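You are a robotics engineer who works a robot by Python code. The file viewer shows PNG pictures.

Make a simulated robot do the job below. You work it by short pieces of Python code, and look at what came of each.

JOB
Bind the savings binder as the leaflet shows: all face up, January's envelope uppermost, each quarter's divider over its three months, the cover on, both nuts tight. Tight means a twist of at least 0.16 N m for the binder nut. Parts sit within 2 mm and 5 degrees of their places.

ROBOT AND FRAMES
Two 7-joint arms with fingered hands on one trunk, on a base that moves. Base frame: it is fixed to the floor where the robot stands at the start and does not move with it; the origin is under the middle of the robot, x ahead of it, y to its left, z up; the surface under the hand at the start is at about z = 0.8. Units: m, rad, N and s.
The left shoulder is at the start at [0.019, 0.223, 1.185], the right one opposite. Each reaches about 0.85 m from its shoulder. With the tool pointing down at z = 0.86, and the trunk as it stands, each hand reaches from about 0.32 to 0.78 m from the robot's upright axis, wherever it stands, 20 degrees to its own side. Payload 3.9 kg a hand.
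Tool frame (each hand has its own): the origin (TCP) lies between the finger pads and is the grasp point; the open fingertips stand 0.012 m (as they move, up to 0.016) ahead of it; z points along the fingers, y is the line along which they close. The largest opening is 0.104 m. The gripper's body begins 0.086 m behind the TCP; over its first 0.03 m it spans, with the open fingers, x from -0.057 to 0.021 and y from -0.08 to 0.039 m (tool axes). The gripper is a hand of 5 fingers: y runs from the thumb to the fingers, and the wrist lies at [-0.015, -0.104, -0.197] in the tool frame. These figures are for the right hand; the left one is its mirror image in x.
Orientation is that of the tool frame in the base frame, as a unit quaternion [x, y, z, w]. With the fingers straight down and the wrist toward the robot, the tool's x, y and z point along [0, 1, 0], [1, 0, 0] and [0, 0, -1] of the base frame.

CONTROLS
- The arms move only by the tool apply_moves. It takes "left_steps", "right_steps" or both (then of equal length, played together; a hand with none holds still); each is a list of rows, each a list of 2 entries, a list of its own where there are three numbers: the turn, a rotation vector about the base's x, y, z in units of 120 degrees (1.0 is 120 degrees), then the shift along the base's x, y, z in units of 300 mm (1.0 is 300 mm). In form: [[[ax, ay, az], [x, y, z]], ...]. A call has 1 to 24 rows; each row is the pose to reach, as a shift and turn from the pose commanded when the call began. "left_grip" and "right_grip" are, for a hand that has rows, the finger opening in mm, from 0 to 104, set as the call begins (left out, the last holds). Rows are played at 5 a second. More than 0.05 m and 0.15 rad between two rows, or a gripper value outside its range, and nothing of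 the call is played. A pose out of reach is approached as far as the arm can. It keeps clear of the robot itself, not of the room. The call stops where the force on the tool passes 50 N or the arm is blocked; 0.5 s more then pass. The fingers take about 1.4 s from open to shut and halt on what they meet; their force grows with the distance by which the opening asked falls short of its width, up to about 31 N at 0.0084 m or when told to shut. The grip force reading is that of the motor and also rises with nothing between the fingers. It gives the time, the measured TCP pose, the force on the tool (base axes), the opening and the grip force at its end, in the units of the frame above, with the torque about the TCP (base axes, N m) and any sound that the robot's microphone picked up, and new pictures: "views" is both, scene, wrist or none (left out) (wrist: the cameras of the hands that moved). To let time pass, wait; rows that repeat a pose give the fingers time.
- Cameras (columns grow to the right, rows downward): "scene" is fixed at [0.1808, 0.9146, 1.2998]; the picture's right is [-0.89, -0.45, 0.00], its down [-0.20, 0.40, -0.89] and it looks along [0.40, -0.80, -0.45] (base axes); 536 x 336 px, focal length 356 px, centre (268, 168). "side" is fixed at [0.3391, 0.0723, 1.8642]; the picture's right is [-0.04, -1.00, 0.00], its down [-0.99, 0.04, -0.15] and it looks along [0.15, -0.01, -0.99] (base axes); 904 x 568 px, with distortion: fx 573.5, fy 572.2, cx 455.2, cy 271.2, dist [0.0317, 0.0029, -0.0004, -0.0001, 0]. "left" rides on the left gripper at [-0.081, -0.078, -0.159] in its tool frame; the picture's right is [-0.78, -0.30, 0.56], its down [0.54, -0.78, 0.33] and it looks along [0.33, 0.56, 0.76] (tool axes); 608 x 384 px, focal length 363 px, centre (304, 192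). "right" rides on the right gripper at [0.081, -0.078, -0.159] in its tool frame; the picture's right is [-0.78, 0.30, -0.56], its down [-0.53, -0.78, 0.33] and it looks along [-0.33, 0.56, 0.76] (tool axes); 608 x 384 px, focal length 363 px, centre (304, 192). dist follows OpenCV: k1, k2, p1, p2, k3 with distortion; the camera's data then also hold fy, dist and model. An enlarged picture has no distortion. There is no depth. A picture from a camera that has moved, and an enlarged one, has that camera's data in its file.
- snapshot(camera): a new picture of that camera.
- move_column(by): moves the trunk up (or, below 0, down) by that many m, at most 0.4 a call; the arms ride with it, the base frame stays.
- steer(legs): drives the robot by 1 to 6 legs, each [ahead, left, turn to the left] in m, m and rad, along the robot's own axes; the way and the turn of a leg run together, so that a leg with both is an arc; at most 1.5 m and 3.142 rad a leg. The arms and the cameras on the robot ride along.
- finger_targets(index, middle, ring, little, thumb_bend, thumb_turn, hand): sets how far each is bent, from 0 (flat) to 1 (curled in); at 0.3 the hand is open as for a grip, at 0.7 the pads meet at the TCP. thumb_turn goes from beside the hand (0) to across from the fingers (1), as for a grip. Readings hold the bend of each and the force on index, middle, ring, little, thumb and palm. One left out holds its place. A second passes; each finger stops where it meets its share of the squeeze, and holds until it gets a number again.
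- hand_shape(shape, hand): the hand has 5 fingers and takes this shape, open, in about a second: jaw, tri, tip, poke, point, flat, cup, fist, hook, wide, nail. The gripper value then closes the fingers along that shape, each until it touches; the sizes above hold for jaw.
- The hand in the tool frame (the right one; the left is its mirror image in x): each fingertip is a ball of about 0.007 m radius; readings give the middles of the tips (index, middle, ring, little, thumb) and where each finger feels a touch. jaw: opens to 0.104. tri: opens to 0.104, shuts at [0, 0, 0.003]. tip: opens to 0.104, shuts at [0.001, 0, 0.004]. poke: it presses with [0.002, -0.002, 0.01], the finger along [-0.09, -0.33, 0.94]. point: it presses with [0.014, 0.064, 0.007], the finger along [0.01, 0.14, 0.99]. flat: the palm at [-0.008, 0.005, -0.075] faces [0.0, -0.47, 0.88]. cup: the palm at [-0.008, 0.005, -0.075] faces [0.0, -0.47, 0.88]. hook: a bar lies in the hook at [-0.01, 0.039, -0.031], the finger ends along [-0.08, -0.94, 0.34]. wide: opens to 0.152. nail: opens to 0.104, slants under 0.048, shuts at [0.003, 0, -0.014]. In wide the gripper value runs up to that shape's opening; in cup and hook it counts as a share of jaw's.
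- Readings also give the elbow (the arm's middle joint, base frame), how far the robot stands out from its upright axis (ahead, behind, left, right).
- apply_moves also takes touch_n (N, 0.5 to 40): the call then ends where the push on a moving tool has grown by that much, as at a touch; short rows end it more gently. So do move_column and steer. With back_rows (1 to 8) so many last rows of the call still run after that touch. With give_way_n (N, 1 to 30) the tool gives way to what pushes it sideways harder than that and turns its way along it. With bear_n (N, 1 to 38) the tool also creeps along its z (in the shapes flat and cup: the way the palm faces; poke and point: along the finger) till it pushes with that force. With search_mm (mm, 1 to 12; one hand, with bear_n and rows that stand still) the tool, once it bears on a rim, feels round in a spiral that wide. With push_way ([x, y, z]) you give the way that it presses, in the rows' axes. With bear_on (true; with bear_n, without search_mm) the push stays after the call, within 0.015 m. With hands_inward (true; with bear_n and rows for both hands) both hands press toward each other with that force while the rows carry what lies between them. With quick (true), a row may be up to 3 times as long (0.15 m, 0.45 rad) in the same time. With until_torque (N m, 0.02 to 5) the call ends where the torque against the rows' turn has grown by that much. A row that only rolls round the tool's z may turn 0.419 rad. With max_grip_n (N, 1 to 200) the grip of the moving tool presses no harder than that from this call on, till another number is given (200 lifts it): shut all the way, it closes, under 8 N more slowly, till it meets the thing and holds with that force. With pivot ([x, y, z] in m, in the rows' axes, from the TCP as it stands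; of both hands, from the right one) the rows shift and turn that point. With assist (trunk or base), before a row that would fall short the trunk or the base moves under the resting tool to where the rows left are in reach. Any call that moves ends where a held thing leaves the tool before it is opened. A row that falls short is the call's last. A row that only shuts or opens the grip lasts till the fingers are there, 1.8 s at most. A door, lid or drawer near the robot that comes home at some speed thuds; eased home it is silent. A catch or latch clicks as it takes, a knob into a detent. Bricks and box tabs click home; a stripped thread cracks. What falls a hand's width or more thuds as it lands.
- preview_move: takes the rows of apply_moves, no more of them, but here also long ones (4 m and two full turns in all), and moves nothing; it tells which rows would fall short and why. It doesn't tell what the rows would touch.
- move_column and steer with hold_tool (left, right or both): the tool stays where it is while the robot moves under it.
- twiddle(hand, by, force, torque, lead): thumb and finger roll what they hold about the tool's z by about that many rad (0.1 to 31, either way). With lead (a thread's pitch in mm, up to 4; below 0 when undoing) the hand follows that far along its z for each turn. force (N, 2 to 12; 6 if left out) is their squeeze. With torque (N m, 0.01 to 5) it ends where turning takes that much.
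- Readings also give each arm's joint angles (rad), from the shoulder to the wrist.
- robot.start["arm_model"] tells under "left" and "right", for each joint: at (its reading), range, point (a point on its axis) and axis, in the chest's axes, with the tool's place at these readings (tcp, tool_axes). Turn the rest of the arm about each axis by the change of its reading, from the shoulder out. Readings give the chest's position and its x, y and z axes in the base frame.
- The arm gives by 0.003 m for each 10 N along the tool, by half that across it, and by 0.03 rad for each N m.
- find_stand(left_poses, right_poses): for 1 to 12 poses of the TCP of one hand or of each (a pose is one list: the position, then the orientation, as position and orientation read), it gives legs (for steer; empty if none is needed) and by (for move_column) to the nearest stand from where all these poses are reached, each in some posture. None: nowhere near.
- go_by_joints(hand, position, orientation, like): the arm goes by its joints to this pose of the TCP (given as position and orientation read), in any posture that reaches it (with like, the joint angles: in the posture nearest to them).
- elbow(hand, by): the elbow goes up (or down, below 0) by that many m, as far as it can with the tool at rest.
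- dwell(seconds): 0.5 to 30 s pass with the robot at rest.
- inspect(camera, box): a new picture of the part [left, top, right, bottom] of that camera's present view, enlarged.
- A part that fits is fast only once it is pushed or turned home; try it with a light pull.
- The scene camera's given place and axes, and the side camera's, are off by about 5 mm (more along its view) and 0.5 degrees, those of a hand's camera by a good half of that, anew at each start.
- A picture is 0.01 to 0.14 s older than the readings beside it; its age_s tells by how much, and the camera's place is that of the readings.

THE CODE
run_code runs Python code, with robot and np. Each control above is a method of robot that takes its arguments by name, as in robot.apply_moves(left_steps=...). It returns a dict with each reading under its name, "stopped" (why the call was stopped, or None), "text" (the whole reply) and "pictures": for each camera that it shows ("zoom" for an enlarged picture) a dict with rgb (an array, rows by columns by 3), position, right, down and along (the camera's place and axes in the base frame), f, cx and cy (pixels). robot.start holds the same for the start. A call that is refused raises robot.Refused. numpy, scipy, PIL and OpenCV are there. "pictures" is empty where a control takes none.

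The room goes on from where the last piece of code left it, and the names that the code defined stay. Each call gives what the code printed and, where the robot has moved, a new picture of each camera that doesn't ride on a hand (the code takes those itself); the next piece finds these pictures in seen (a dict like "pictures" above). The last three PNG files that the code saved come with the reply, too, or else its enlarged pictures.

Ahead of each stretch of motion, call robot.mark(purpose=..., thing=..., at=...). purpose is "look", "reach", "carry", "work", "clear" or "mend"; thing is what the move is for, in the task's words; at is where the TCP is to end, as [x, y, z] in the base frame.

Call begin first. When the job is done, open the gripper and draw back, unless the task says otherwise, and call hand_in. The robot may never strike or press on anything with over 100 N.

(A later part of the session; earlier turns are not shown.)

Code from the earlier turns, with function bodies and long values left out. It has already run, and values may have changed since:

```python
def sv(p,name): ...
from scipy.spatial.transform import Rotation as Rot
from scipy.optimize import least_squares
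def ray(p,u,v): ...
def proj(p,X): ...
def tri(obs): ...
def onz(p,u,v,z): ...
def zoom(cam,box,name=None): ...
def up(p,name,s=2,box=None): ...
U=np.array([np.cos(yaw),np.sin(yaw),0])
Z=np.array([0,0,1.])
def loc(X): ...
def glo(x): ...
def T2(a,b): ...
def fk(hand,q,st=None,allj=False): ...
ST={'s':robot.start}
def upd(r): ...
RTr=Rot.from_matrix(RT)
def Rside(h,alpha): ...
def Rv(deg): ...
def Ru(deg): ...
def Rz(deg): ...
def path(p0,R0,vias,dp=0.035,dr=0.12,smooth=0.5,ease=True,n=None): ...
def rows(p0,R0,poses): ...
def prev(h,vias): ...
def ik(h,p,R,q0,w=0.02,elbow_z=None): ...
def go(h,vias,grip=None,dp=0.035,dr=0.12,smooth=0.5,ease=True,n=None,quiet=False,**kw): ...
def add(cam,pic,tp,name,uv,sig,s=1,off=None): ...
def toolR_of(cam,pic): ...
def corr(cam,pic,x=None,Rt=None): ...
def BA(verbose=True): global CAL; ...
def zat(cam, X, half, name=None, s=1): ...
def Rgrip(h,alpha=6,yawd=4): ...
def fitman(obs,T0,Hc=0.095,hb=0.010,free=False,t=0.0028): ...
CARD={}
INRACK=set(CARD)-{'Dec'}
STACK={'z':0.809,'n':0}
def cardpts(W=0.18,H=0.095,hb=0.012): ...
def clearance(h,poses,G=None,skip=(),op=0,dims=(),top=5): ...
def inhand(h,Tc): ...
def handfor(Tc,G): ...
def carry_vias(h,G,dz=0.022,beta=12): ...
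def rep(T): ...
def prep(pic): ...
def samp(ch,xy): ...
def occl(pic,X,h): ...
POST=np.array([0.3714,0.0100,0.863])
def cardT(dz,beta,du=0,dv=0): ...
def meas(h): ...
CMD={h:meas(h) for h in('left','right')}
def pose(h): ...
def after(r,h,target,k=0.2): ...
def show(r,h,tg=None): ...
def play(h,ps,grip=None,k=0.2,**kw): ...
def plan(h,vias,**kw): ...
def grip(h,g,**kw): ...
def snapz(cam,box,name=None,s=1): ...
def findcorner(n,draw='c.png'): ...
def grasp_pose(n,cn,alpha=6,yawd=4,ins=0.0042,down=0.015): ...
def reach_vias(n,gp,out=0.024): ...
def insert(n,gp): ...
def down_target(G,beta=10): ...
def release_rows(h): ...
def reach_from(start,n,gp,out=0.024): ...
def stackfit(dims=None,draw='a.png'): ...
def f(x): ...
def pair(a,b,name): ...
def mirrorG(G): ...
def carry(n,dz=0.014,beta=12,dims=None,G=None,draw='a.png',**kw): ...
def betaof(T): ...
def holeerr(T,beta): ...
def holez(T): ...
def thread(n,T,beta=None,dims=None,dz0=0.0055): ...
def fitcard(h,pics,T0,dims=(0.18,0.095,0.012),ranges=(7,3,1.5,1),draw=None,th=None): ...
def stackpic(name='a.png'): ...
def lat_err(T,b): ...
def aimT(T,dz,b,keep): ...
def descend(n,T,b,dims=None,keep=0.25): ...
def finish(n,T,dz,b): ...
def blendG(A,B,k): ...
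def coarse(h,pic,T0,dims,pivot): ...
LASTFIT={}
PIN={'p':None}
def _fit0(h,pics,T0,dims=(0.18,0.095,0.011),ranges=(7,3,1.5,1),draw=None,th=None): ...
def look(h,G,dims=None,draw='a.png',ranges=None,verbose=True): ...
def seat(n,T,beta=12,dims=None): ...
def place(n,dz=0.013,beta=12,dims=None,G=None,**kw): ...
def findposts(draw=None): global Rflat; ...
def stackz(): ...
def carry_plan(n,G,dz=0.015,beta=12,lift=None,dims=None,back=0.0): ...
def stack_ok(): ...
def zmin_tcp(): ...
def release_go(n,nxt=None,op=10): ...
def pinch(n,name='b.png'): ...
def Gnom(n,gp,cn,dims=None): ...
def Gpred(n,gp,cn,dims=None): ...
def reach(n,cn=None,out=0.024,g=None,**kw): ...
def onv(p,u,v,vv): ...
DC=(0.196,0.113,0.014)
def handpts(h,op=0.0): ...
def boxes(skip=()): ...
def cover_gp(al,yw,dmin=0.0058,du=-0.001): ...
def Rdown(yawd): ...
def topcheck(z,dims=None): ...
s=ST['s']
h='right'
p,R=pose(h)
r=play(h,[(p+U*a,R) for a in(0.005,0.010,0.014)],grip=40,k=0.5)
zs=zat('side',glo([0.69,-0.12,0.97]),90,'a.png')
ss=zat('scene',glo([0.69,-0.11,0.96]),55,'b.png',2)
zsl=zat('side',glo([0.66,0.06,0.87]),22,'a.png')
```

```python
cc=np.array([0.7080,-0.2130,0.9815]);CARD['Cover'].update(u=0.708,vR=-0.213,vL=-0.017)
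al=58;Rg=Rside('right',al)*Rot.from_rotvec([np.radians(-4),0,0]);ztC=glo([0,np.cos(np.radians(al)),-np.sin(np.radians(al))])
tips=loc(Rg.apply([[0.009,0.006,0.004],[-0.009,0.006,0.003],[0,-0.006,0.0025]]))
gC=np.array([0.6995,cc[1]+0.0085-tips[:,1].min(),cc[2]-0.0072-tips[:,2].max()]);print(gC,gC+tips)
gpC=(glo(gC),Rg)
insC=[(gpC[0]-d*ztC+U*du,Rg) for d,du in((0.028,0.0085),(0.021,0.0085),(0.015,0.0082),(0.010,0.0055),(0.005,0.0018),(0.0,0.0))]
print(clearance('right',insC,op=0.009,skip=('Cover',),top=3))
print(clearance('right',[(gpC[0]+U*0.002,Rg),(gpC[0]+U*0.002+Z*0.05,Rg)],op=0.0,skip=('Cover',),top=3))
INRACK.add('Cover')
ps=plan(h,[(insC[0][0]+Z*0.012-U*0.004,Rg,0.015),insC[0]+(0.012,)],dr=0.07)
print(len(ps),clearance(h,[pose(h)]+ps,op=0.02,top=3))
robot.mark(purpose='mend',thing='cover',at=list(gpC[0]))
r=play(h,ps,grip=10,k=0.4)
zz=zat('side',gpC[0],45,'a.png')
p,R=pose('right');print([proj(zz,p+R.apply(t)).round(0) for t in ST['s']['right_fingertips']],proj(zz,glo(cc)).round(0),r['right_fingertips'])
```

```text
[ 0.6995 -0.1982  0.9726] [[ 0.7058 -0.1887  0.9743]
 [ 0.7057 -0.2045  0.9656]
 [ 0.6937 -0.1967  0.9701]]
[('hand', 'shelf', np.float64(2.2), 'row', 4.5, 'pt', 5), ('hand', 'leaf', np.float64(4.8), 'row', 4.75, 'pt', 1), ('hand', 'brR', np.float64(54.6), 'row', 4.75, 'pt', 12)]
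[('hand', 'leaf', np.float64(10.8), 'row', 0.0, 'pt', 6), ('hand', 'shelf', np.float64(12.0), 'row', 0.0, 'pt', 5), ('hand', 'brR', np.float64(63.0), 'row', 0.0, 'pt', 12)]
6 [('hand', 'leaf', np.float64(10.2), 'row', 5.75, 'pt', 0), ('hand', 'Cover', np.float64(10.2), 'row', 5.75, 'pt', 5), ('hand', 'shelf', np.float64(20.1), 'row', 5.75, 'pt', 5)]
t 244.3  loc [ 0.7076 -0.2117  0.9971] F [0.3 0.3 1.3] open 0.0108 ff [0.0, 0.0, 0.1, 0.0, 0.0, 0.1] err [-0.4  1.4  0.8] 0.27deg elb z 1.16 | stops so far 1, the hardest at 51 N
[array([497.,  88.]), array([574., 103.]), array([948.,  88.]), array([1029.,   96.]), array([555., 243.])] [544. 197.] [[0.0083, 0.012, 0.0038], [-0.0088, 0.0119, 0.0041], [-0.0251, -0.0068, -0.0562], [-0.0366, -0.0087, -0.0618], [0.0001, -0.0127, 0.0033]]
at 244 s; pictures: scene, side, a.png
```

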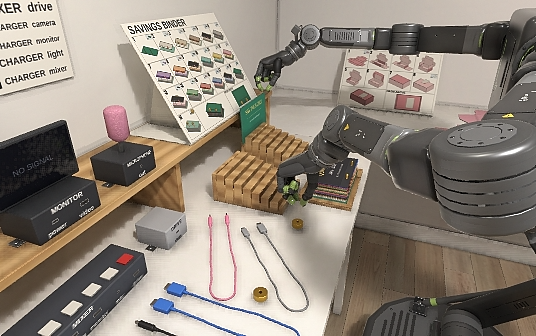

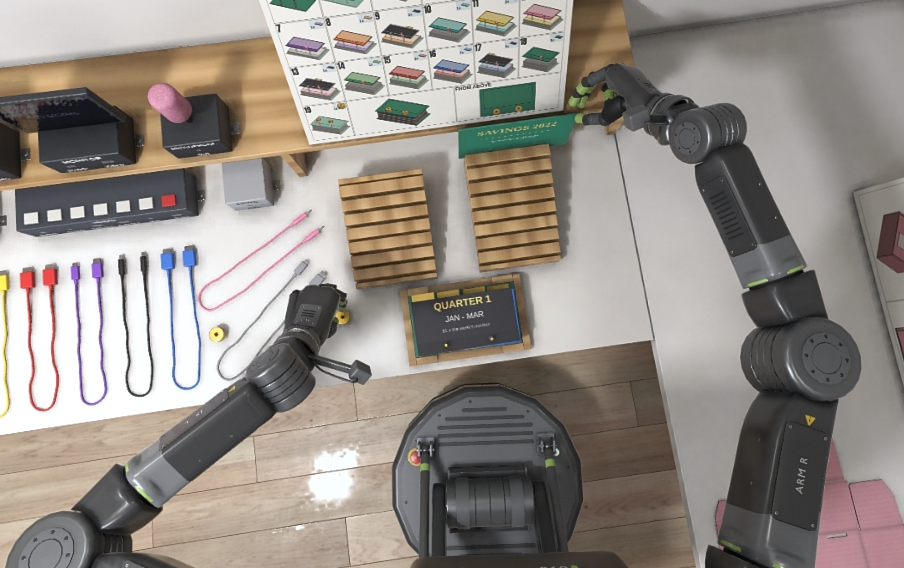

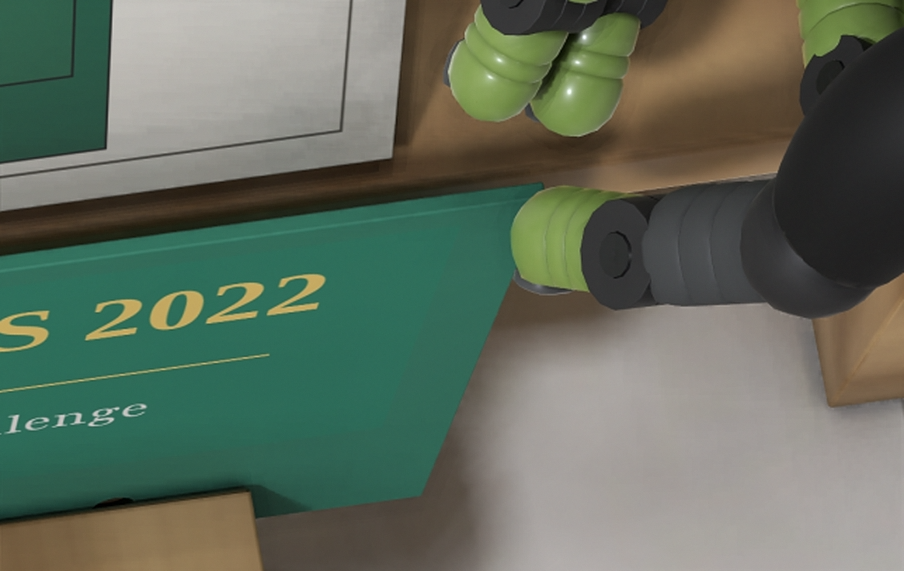

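```python
CMD[h]=(CMD[h][0]+U*0.0014,CMD[h][1])
r=play(h,insC[1:],touch_n=4,k=0)
if not r['stopped']:
    r=grip(h,0);print(r.get('right_touch'))
    za=zat('side',gpC[0],40);wa=snapz('right',[150,190,370,330]);pair(za,wa,'a.png')
    p,R=pose(h)
    robot.mark(purpose='carry',thing='cover',at=list(glo([0.459,-0.076,0.877])))
    r=play(h,[(p+U*0.0012+Z*0.002,R),(p+U*0.0015+Z*0.008,R),(p+U*0.0012+Z*0.015,R)],k=0,touch_n=6);print(r.get('right_touch'),r['right_torque'])
    zs=zat('side',glo([0.69,-0.12,0.97]),90);ss=zat('scene',glo([0.69,-0.11,0.95]),60)
    PIN['p']=None
    T0=(glo([0.7001,-0.115,0.883+0.012]),Rv(-90)*RTr)
    Tn,info=_fit0(h,[ss,zs],T0,DC,(6,3,1.5),'b.png',0.003);print(loc(Tn[0]),np.degrees(loc((Tn[1]*T0[1].inv()).as_rotvec())),info)
```

```text
t 246.1  loc [ 0.6979 -0.1995  0.9726] F [-0.1  0.2  0.2] open 0.0108 ff [0.0, 0.0, 0.0, 0.2, 0.1, 0.0] err [-1.6 -1.3  0. ] 0.27deg elb z 1.15 | stops so far 1, the hardest at 51 N
t 247.4  loc [ 0.6981 -0.1995  0.9729] F [0.7 0.7 0.1] open 0.0001 ff [14.9, 14.1, 0.0, 0.0, 28.6, 0.0] err [-1.4 -1.2  0.3] 0.27deg elb z 1.15 | stops so far 1, the hardest at 51 N
[[0.0079, 0.0002, 0.004], [-0.0092, 0.0006, 0.0043], None, None, [0.0003, -0.0017, 0.0024]]
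t 248.5  loc [ 0.7    -0.2003  0.9857] F [ 0.1 -0.5  0.5] open 0.0001 ff [15.2, 14.8, 0.0, 0.0, 29.5, 0.0] err [-0.7 -2.  -1.9] 0.43deg elb z 1.15 | stops so far 1, the hardest at 51 N
[[0.0073, 0.0007, 0.0039], [-0.0086, 0.0014, 0.0029], None, None, [0.0001, -0.0018, 0.0034]] [-0.04, -0.04, -0.02]
[ 0.7004 -0.1199  0.8962] [-2.0666 -1.9583 -0.6325] n [20, 17] holes 1 med [1.56, 0.69] >2px 11
at 249 s; pictures: scene, side, a.png, b.png
```

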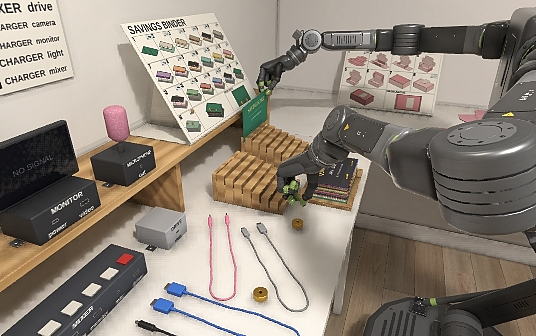

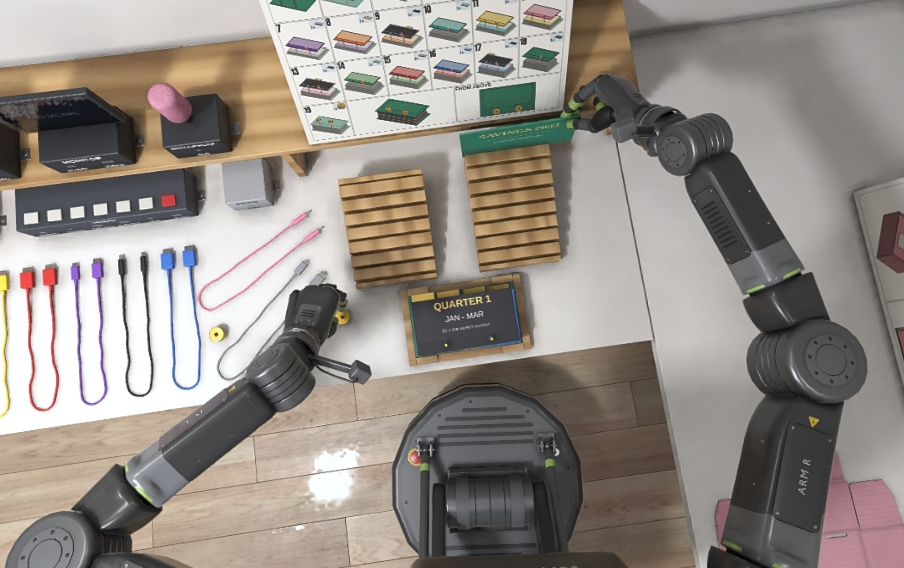

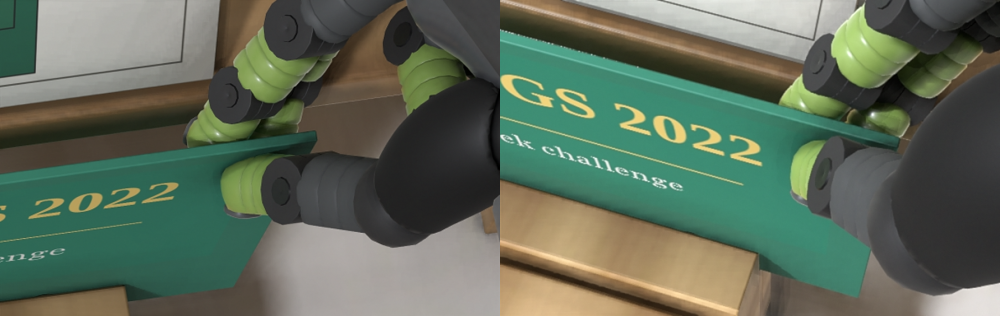

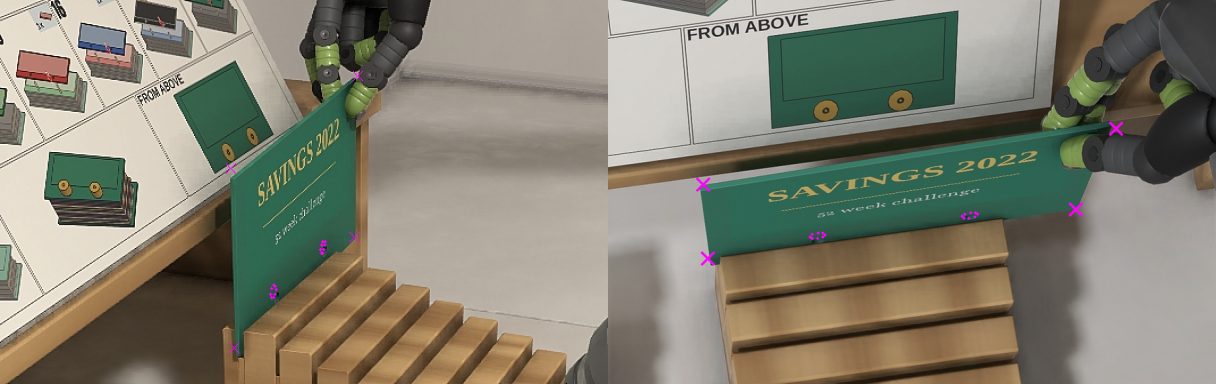

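```python
ss=zat('scene',glo([0.70,-0.06,0.935]),48,'a.png',2);zs=zat('side',glo([0.69,-0.12,0.97]),80,'b.png')
print([(2*proj(ss,glo(X))).round(0) for X in([0.7,-0.017,0.9827],[0.7,-0.017,0.9977],[0.7,-0.017,0.8697],[0.7,-0.017,0.8847])])
```

```text
[array([468., 210.]), array([466., 154.]), array([482., 610.]), array([480., 559.])]
at 249 s; pictures: a.png, b.png
```

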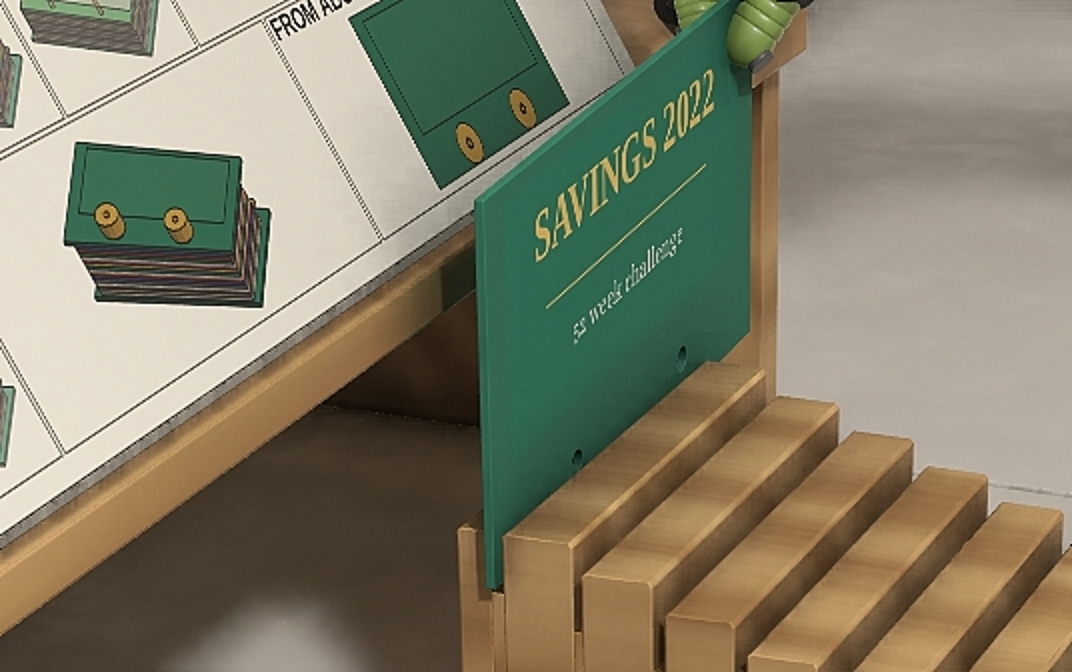

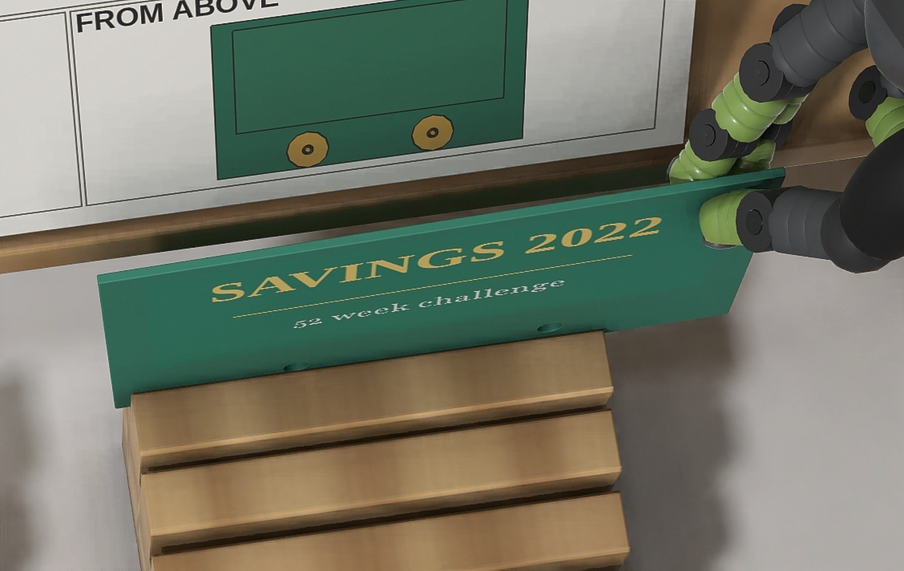

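```python
p,R=pose(h);ft0=np.array(ST['s']['right_fingertips'])
r=play(h,[(p+Z*0.003,Ru(0.75)*R),(p+Z*0.006,Ru(1.5)*R)],k=0,touch_n=6);print(r.get('right_touch'),r['right_torque'],r['right_fingertips'],ft0.tolist())
s2=zat('scene',glo([0.70,-0.06,0.935]),48,'a.png',2)
```

```text
t 249.5  loc [ 0.6991 -0.1982  0.9932] F [-0.1  0.5 -1.1] open 0.0001 ff [15.3, 14.7, 0.0, 0.1, 29.6, 0.0] err [-1.6  0.1 -0.4] 0.28deg elb z 1.15 | stops so far 1, the hardest at 51 N
[[0.0082, 0.0004, 0.0046], [-0.0089, 0.0009, 0.0037], None, None, [0.0001, -0.003, 0.0023]] [-0.05, -0.03, -0.01] [[0.0085, 0.0043, 0.0045], [-0.0088, 0.0046, 0.0038], [-0.0249, -0.0054, -0.0651], [-0.0371, -0.005, -0.0708], [-0.0006, -0.0074, 0.0024]] [[0.0085, 0.0043, 0.0045], [-0.0088, 0.0046, 0.0038], [-0.0249, -0.0054, -0.0651], [-0.0371, -0.005, -0.0708], [-0.0006, -0.0074, 0.0024]]
at 249 s; pictures: scene, side, a.png
```

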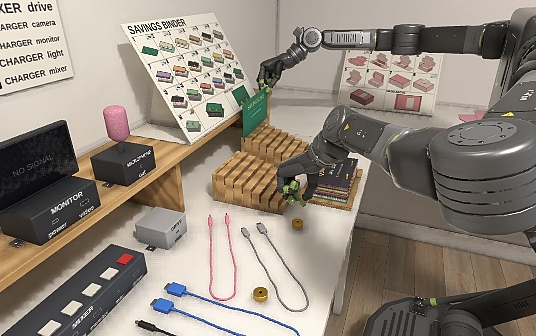

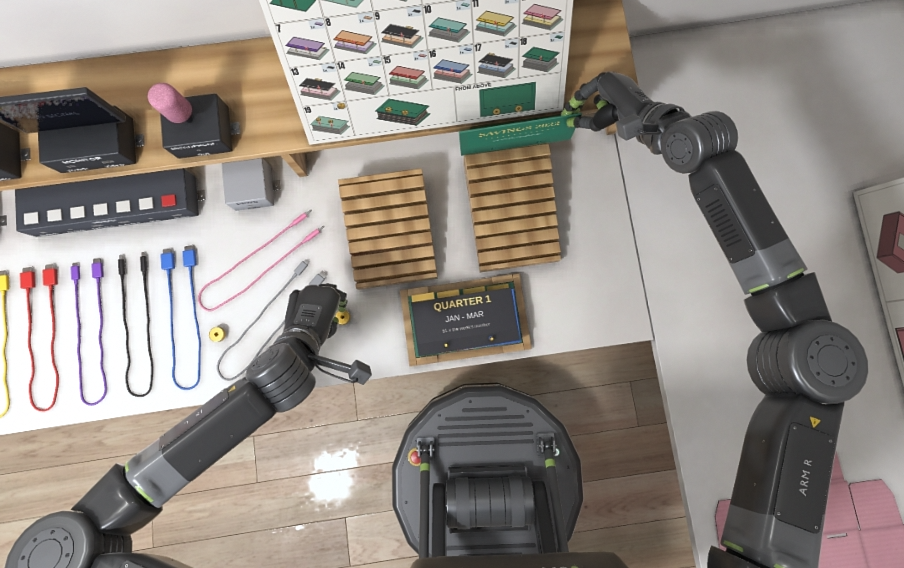

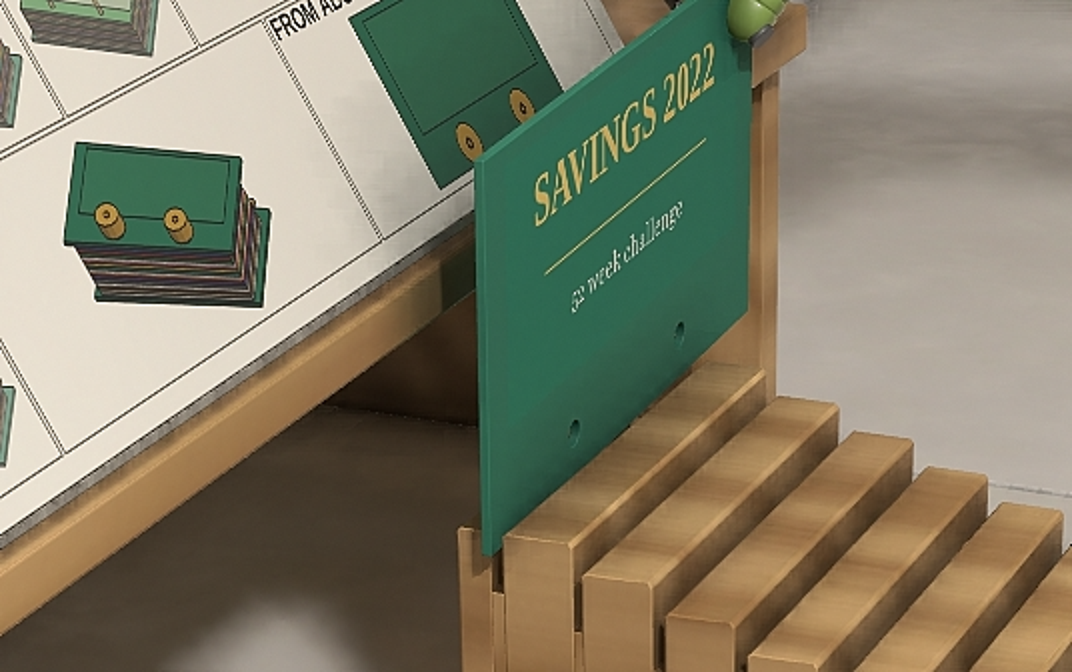

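```python
TH=0.003
def cpt(n): return np.array([{'T':0.099,'B':-0.014,'H':0}[n[0]],(0.04 if n[0]=='H' else 0.098)*(1 if n[1]=='L' else -1),-0.003 if n.endswith('b') else 0])
p,R=pose(h)
T0=(glo([0.7001,-0.12,0.9]),Ru(-3)*Rv(-90)*RTr)
obs=[('TLb',(475,158)),('TL',(482,163)),('BL',(492,556)),('BR',(748,308)),('HL',(574,432)),('HR',(680,334))]
def f(x):
    Rn=Rot.from_rotvec(x[3:])*T0[1];o=T0[0]+x[:3]
    return np.concatenate([proj(s2,o+Rn.apply(cpt(n)))-((np.array(uv)+.5)/2-.5) for n,uv in obs]+[(Rn.inv().apply(p-o)-[0.090,-0.083,-0.0015])/np.array([0.003,0.002,0.001])])
s=least_squares(f,np.zeros(6),x_scale=1e-3);T1=(T0[0]+s.x[:3],Rot.from_rotvec(s.x[3:])*T0[1]);print(s.fun.round(1))
zs=zat('side',glo([0.69,-0.12,0.97]),85);PIN['p']=p
Tn,info=_fit0(h,[zs,s2],T1,DC,(3,2,1),'b.png',0.003);PIN['p']=None
print(loc(Tn[0]),np.degrees(loc((Tn[1]*(Rv(-90)*RTr).inv()).as_rotvec())),info,'tcp in card',Tn[1].inv().apply(p-Tn[0]),Tn[1].inv().apply(R.apply([0,0,1])))
GC=inhand(h,Tn)
pe,Re=handfor(cardT(0.026,13),GC);le=loc(pe);rv=(Re*R.inv()).as_rotvec();print(le)
p1=p+Z*0.026
vi=[(p1+Z*0.018-U*0.012,Rot.from_rotvec(rv*0.04)*R,0.02),(glo([0.585,-0.145,1.04]),Rot.from_rotvec(rv*0.55)*R),(glo([le[0]+0.005,le[1],le[2]+0.04]),Rot.from_rotvec(rv*0.98)*R),(pe,Re,0.02)]
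ps=[(p+Z*a,R) for a in(0.005,0.015,0.026)]+path(p1,R,vi,smooth=0.55,dp=0.03,dr=0.11)
c=clearance(h,ps[2:],GC,skip=('Cover',),dims=DC,top=5);print(len(ps),c)
q=ST['s']['right_joint angles']
for P in (pe,Re),handfor(cardT(-0.007,13),GC):
    q,e,el,wr=ik('right',P[0],P[1],q);print(q.round(2),round(e,4),loc(el),loc(wr))
print(robot.preview_move(right_steps=rows(p,R,ps[::2]+[(pe,Re),handfor(cardT(-0.007,13),GC)]))['text'].split('\n')[0])
```

```text
[-1.3  1.   0.5 -0.7  0.5  0.2 -0.6  0.8  0.5 -0.5 -0.6 -0.8 -0.3  1.2 -1.5]
[ 0.7    -0.1186  0.9007] [-2.4865 -1.4633  0.2102] n [21, 17] holes 2 med [0.19, 1.56] >2px 8 tcp in card [ 0.0893 -0.0836 -0.0028] [-0.8087  0.586  -0.0509]
[ 0.4588 -0.0732  0.9074]
20 [('card', 'shelf', np.float64(17.9), 'row', 0.0, 'pt', 26), ('card', 'rackR', np.float64(20.9), 'row', 0.0, 'pt', 11), ('card', 'leaf', np.float64(22.0), 'row', 0.0, 'pt', 41), ('card', 'postL', np.float64(23.4), 'row', 16.75, 'pt', 8), ('card', 'postR', np.float64(23.5), 'row', 16.75, 'pt', 4)]
[ 1.39  0.24 -1.62  0.8   2.14 -1.62  1.  ] 0.0 [ 0.3051 -0.3135  1.1174] [ 0.5769 -0.1963  1.0521]
[ 1.34  0.2  -1.63  0.72  2.12 -1.6   0.93] 0.0 [ 0.3044 -0.3009  1.1007] [ 0.5769 -0.1963  1.0191]
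every row is in reach
at 249 s; pictures: scene, side, b.png
```

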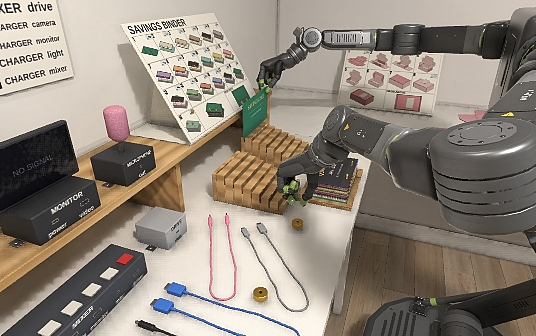

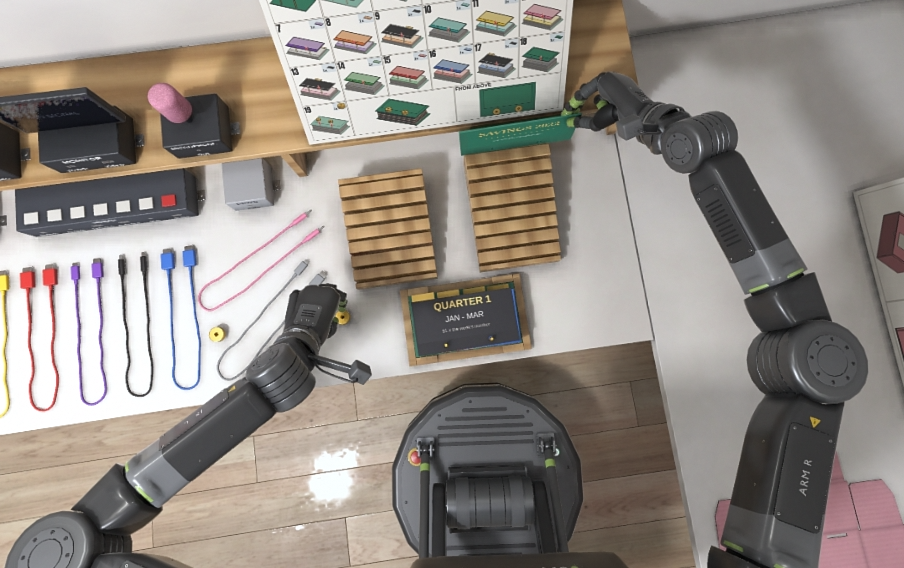

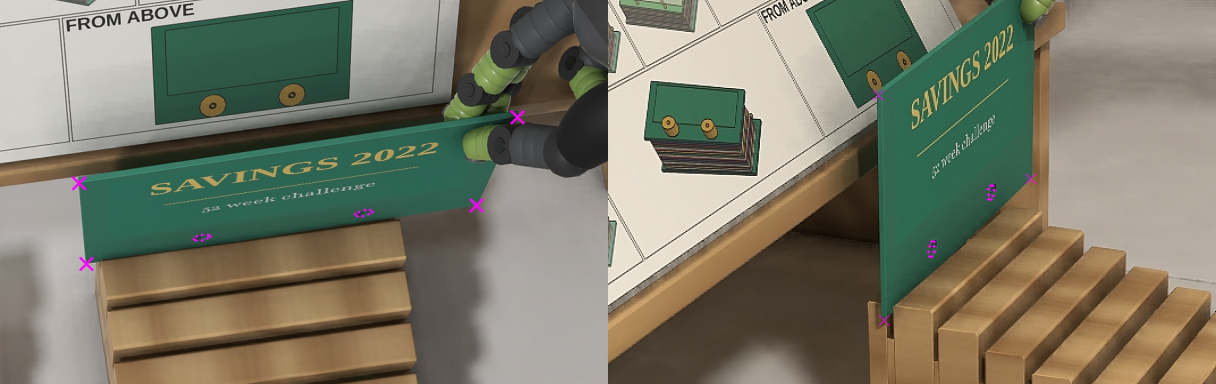

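```python
r=play(h,ps[:3],k=0)
p,R=pose(h);Tp=(p+R.apply(GC[0]),R*GC[1]);c0=Tp[0]+Tp[1].apply([0.04,0,0])
PIN['p']=p;Tn,info=_fit0(h,[zat('side',c0,85),zat('scene',c0,55)],Tp,DC,(6,3,1.5),'c.png',0.003);PIN['p']=None
bl=loc(Tn[0]+Tn[1].apply(cpt('BL')));print('BL',bl,np.degrees(loc((Tn[1]*Tp[1].inv()).as_rotvec())),info)
if bl[2]>0.897 and not r['stopped']:
    r=play(h,ps[3:]);INRACK.discard('Cover');print(r['right_joint angles'],r.get('right_touch'))
    zs=zat('side',glo([0.42,0.0,0.89]),85,'a.png');wc=snapz('right',[100,130,500,384],'b.png')
    p,R=pose(h);Tp=(p+R.apply(GC[0]),R*GC[1])
    for n in('TL','TR','BL','BR','HL','HR'): X=Tp[0]+Tp[1].apply(cpt(n));print(n,proj(zs,X).round(0),proj(wc,X).round(0))
```

```text
t 250.4  loc [ 0.699  -0.1991  1.02  ] F [0.2 0.6 0. ] open 0.0001 ff [15.0, 14.8, 0.1, 0.0, 29.8, 0.0] err [-1.7 -0.8  0.4] 0.22deg elb z 1.17 | stops so far 1, the hardest at 51 N
BL [ 0.6923 -0.0216  0.91  ] [0.2971 1.7372 1.3886] n [21, 18] holes 2 med [0.15, 0.81] >2px 6
t 254.3  loc [ 0.456  -0.0732  0.9067] F [ 1.  -1.1 -1. ] open 0.0001 ff [15.7, 14.3, 0.1, 0.0, 29.4, 0.1] err [-2.8 -0.  -0.7] 0.17deg elb z 1.12 | stops so far 1, the hardest at 51 N
[1.408, 0.265, -1.632, 0.859, 2.155, -1.604, 1.018] [[0.0071, 0.0001, 0.0041], [-0.0095, 0.0009, 0.0033], None, None, [-0.0003, -0.0016, 0.0035]]
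TL [ 93. 177.] [-157.   68.]
TR [709.  92.] [338. 188.]
BL [143. 528.] [-20. 201.]
BR [754. 442.] [327. 297.]
HL [318. 459.] [ 66. 216.]
HR [568. 424.] [213. 256.]
at 254 s; pictures: scene, side, c.png, a.png, b.png
```

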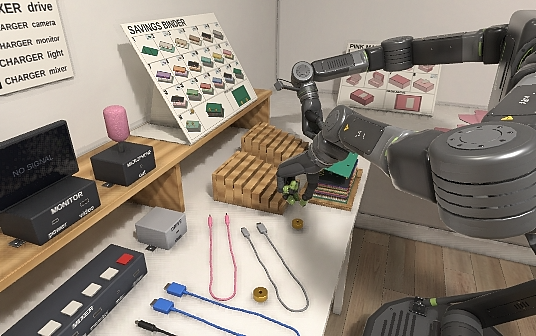

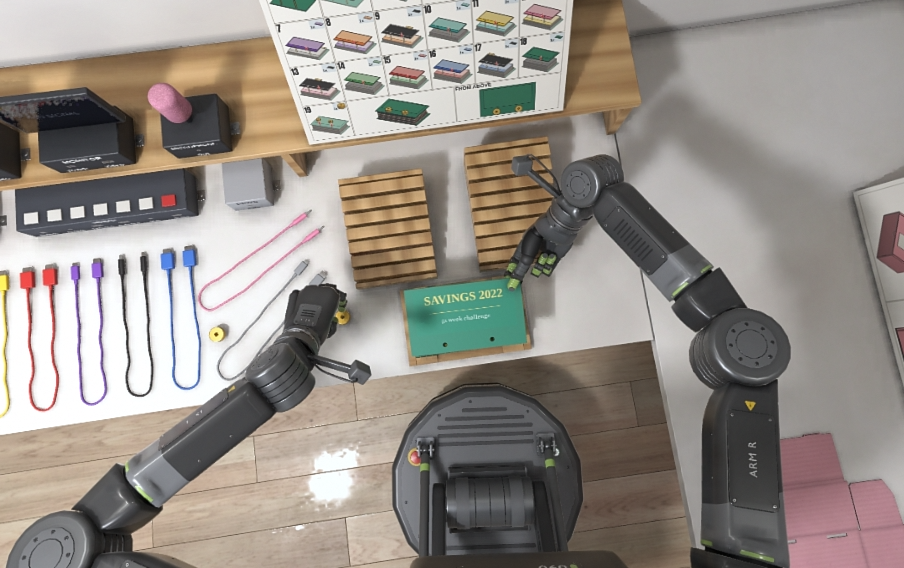

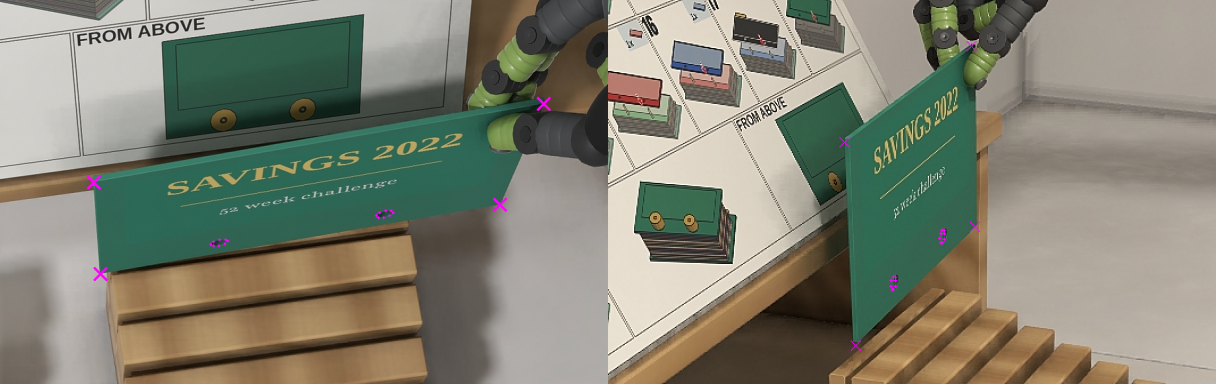

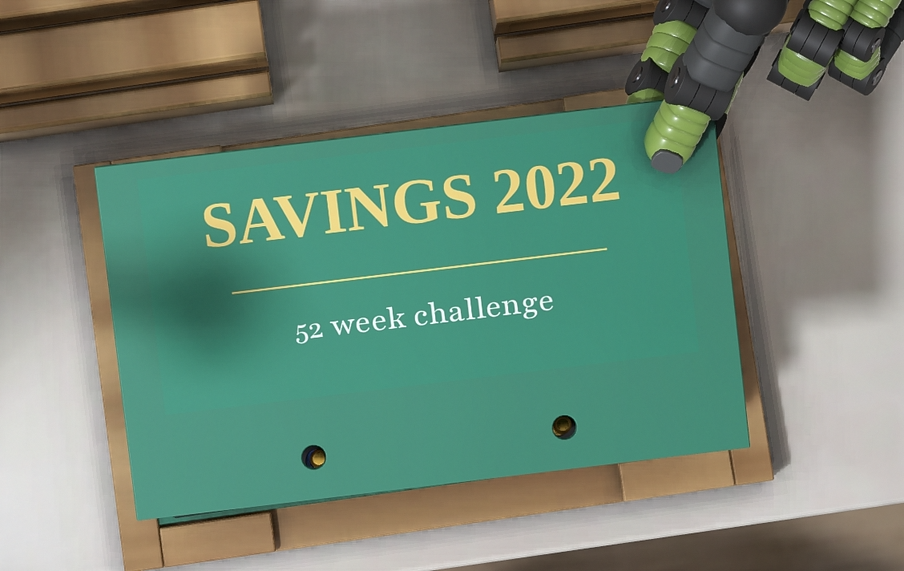

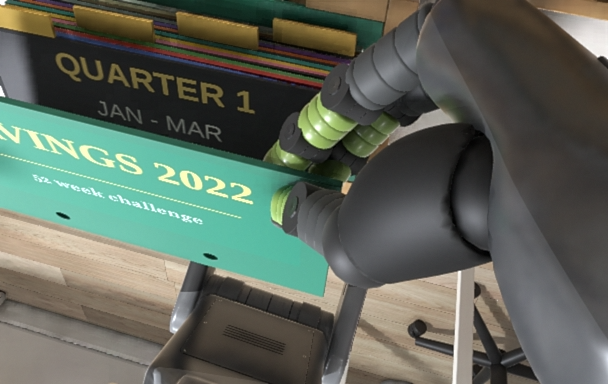

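```python
def look(h,G,dims=None,draw='a.png',ranges=None,verbose=True):
    dims=DC;p,R=pose(h);PIN['p']=p;Tp=(p+R.apply(G[0]),R*G[1]);c=Tp[0]+Tp[1].apply([dims[1]/2-dims[2],0,0])
    pics=[zat('side',c,82),snapz(h,[0,175,340,384])]
    Tc_,bst=coarse(h,pics[0],Tp,dims,p);T1,_=_fit0(h,pics,Tc_,dims,(5,3))
    T,info=fitcard(h,pics,T1,dims=dims,draw=draw,ranges=(3,1.5,1));PIN['p']=None
    sd=info.split('| side ')[1]
    LASTFIT.update(good=('holes 2' in sd) and int(sd.split('>2px ')[1])<=5)
    print(rep(T),info,LASTFIT['good']);return T,pics
T,pics=look(h,GC,draw='b.png')
b=float(np.clip(betaof(T),11,15))
if LASTFIT['good']:
    G=inhand(h,T);play(h,[handfor(aimT(T,a,b,0.15),G) for a in(0.018,0.0085)],k=0);T,pics=look(h,G)
```

```text
mid-post mm [-0.4  1.3 26.3]  holeL [ 0.4  1.3 26.5] holeR [-1.1  1.3 26.1] yaw -1.09 beta 12.19 roll 0.28 n [22, 15] holes 2 med [0.16, 0.31] >2px 0 | side n [22] holes 2 med [0.2] >2px 0 True
t 255.3  loc [ 0.4582 -0.0735  0.8911] F [-0.1  0.2 -1. ] open 0.0001 ff [15.6, 14.3, 0.0, 0.0, 29.4, 0.0] err [-1.8 -0.7  1.2] 0.12deg elb z 1.11 | stops so far 1, the hardest at 51 N
mid-post mm [1.  0.8 9.5]  holeL [1.3 0.8 9.7] holeR [0.6 0.8 9.3] yaw -0.56 beta 12.24 roll 0.34 n [22, 15] holes 2 med [0.18, 0.09] >2px 1 | side n [22] holes 2 med [0.24] >2px 0 True
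at 255 s; pictures: scene, side, b.png, a.png
```

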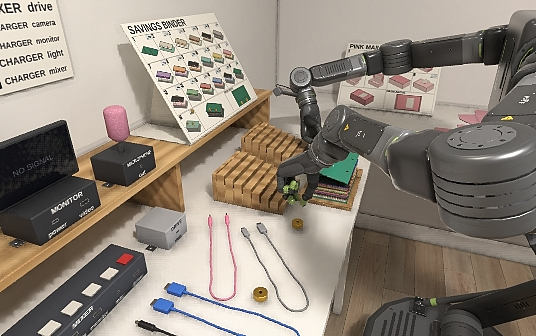

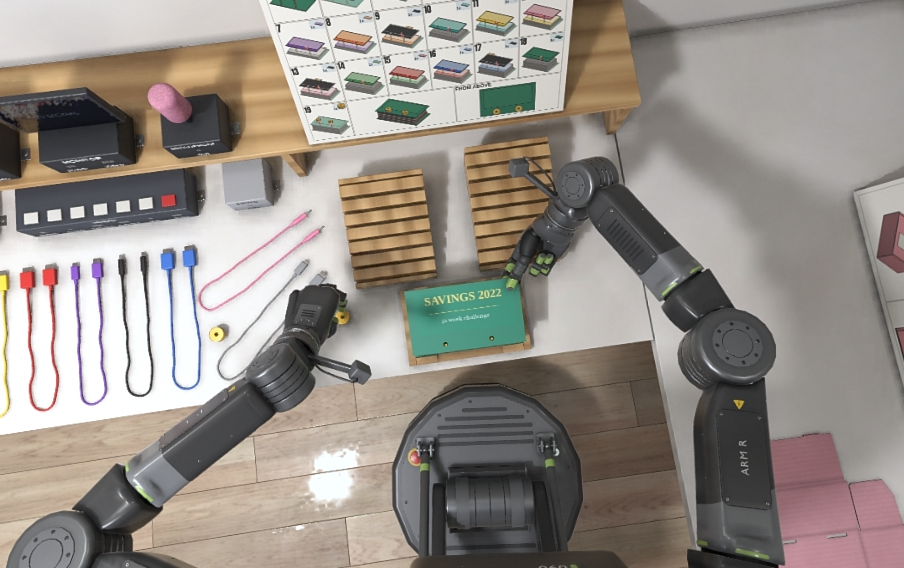

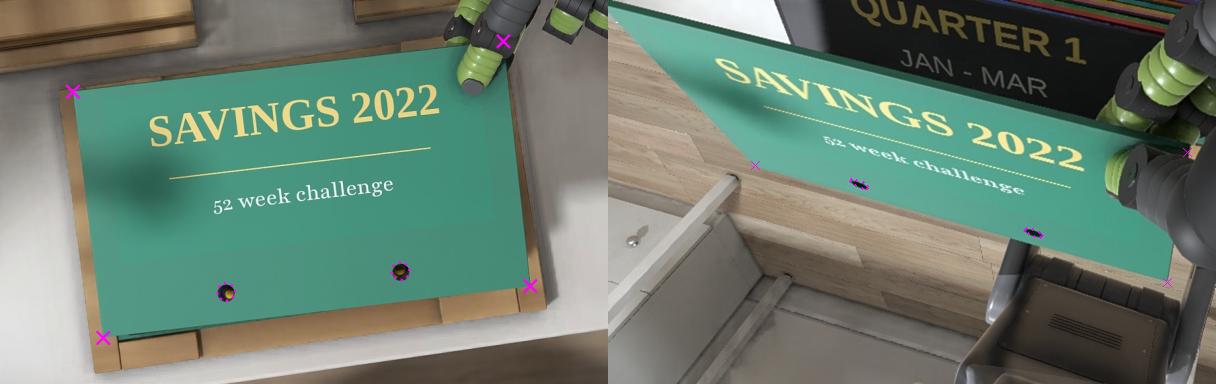

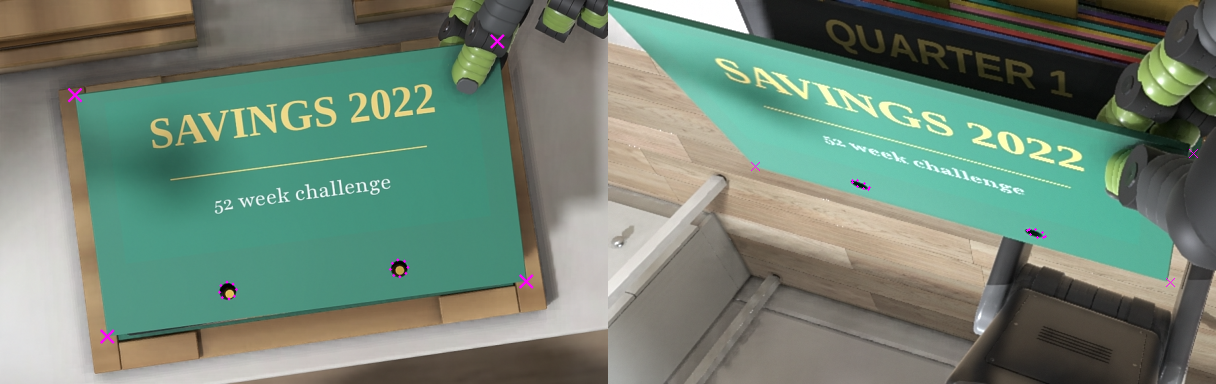

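```python
G=inhand(h,T);b=12.2
ps=[handfor(aimT(T,a,b,0.25),G) for a in(0.0065,0.003,-0.001,-0.006)]
print(clearance(h,[ps[-1]],op=0.01,top=2))
play(h,ps,k=0);T,pics=look(h,G)
```

```text
[('hand', 'stack', np.float64(5.8), 'row', 0.0, 'pt', 5), ('hand', 'rackR', np.float64(10.6), 'row', 0.0, 'pt', 7)]
t 256.8  loc [ 0.4571 -0.0724  0.8751] F [-0.9  0.3 -0.6] open 0.0001 ff [15.7, 14.4, 0.0, 0.0, 29.6, 0.0] err [-2.8  0.4  0.3] 0.24deg elb z 1.11 | stops so far 1, the hardest at 51 N
mid-post mm [-0.1  0.2 -4.6]  holeL [-0.2  0.2 -4.5] holeR [ 0.   0.2 -4.8] yaw 0.14 beta 12.17 roll 0.20 n [22, 15] holes 2 med [0.17, 0.33] >2px 0 | side n [22] holes 2 med [0.26] >2px 0 True
at 257 s; pictures: scene, side, a.png
```

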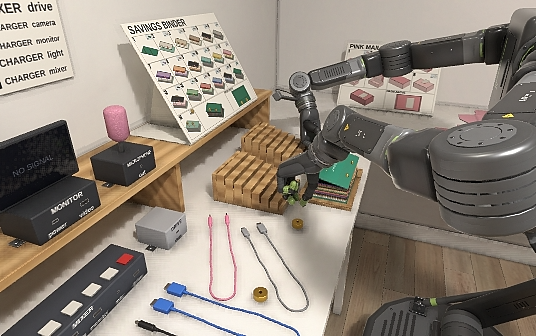

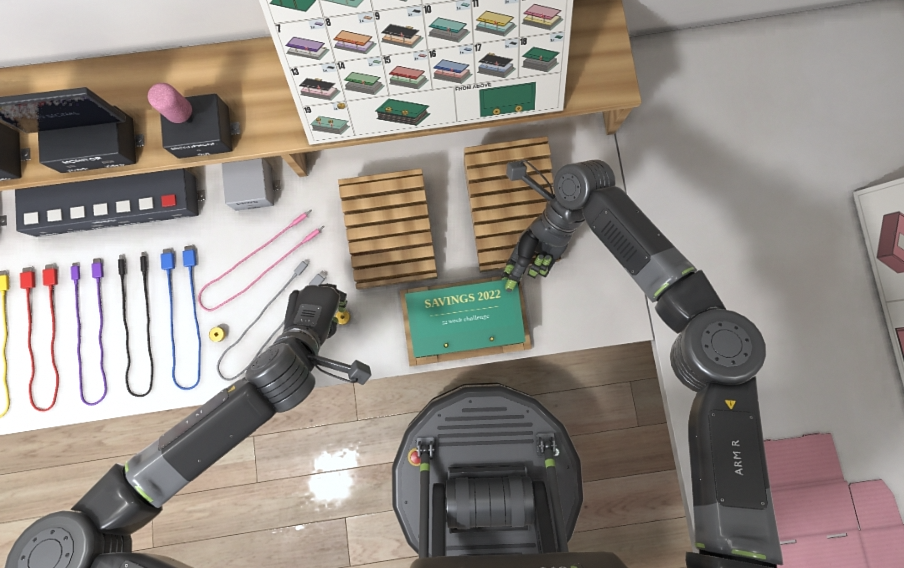

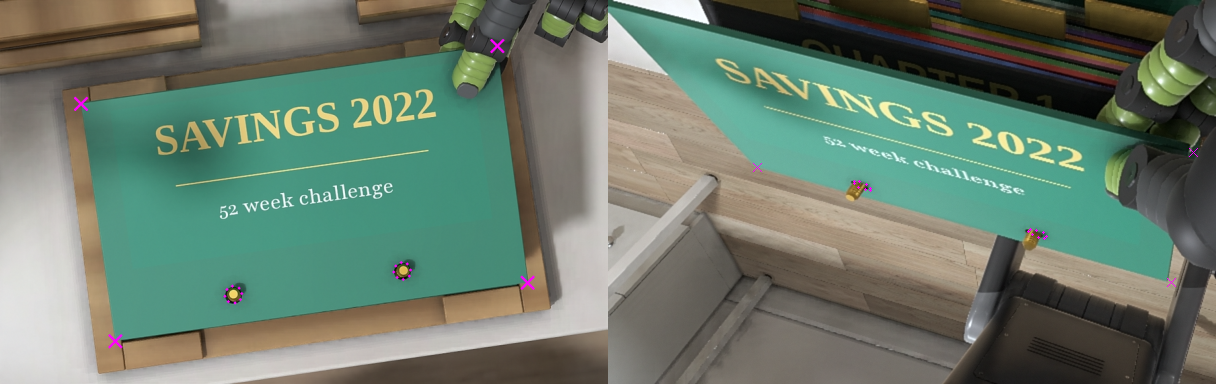

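```python
p,R=pose(h);d=glo([0.72,-0.69,0.0])
rr=[(p+d*a+Z*zz_,R) for a,zz_ in((0.001,0),(0.009,0.0005),(0.026,0.004))]
Rpark=Rv(90-14)*Rside('right',28);ppark=glo([0.485,-0.185,0.905])
ps=path(*rr[-1],[(glo([0.482,-0.13,0.90]),Rot.from_rotvec((Rpark*R.inv()).as_rotvec()*0.4)*R),(ppark,Rpark)],dp=0.03,dr=0.11)
B0=STACK['z'];print(len(ps),clearance(h,[(p,R)]+rr+ps,op=0.01,top=3))
w=robot.snapshot(camera='right')['pictures']['right'];pm,Rm=meas(h);w['toolR']=Rm;w=corr('right',w)
for b_ in(0.04,-0.04):
    X=glo(POST+[0,b_,0]);print(proj(w,pm+Rm.apply(Rpark.inv().apply(X-ppark))).round(0))
robot.mark(purpose='clear',thing='cover',at=list(ppark))
r=play(h,rr+ps,grip=11);STACK['z']=0.8525;STACK['n']=17
findposts();topcheck(0.8525,DC)
a=zat('side',glo([0.41,0.01,0.85]),78);w=robot.snapshot(camera='right')['pictures']['right'];wz=zat('right',glo([0.39,0.01,0.845]),110)
pair(a,w,'a.png');up(wz,'b.png',1)
```

```text
6 [('hand', 'stack', np.float64(5.8), 'row', 0.0, 'pt', 5), ('hand', 'rackR', np.float64(8.4), 'row', 2.75, 'pt', 7), ('hand', 'frame', np.float64(25.6), 'row', 0.0, 'pt', 7)]
[169. 290.]
[223. 298.]
t 259.0  loc [ 0.4834 -0.1845  0.9068] F [-0.3 -0.3  0.1] open 0.0117 ff [0.0, 0.0, 0.1, 0.0, 0.0, 0.0] err [-1.6  0.5  1.8] 0.11deg elb z 1.10 | stops so far 1, the hardest at 51 N
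posts [0.3719 0.01   0.864 ] spacing 0.0802 yaw 0.22
side only mid-post mm [ 1.1 -0.6 -7.4]  holeL [ 1.  -0.6 -7.2] holeR [ 1.3 -0.6 -7.5] yaw 0.25 beta -0.16 roll 0.21 centre off mm [ 1.4 -0.7  0. ] n [24] holes 2 med [0.14] >2px 2
at 259 s; pictures: scene, side, a.png, b.png
```

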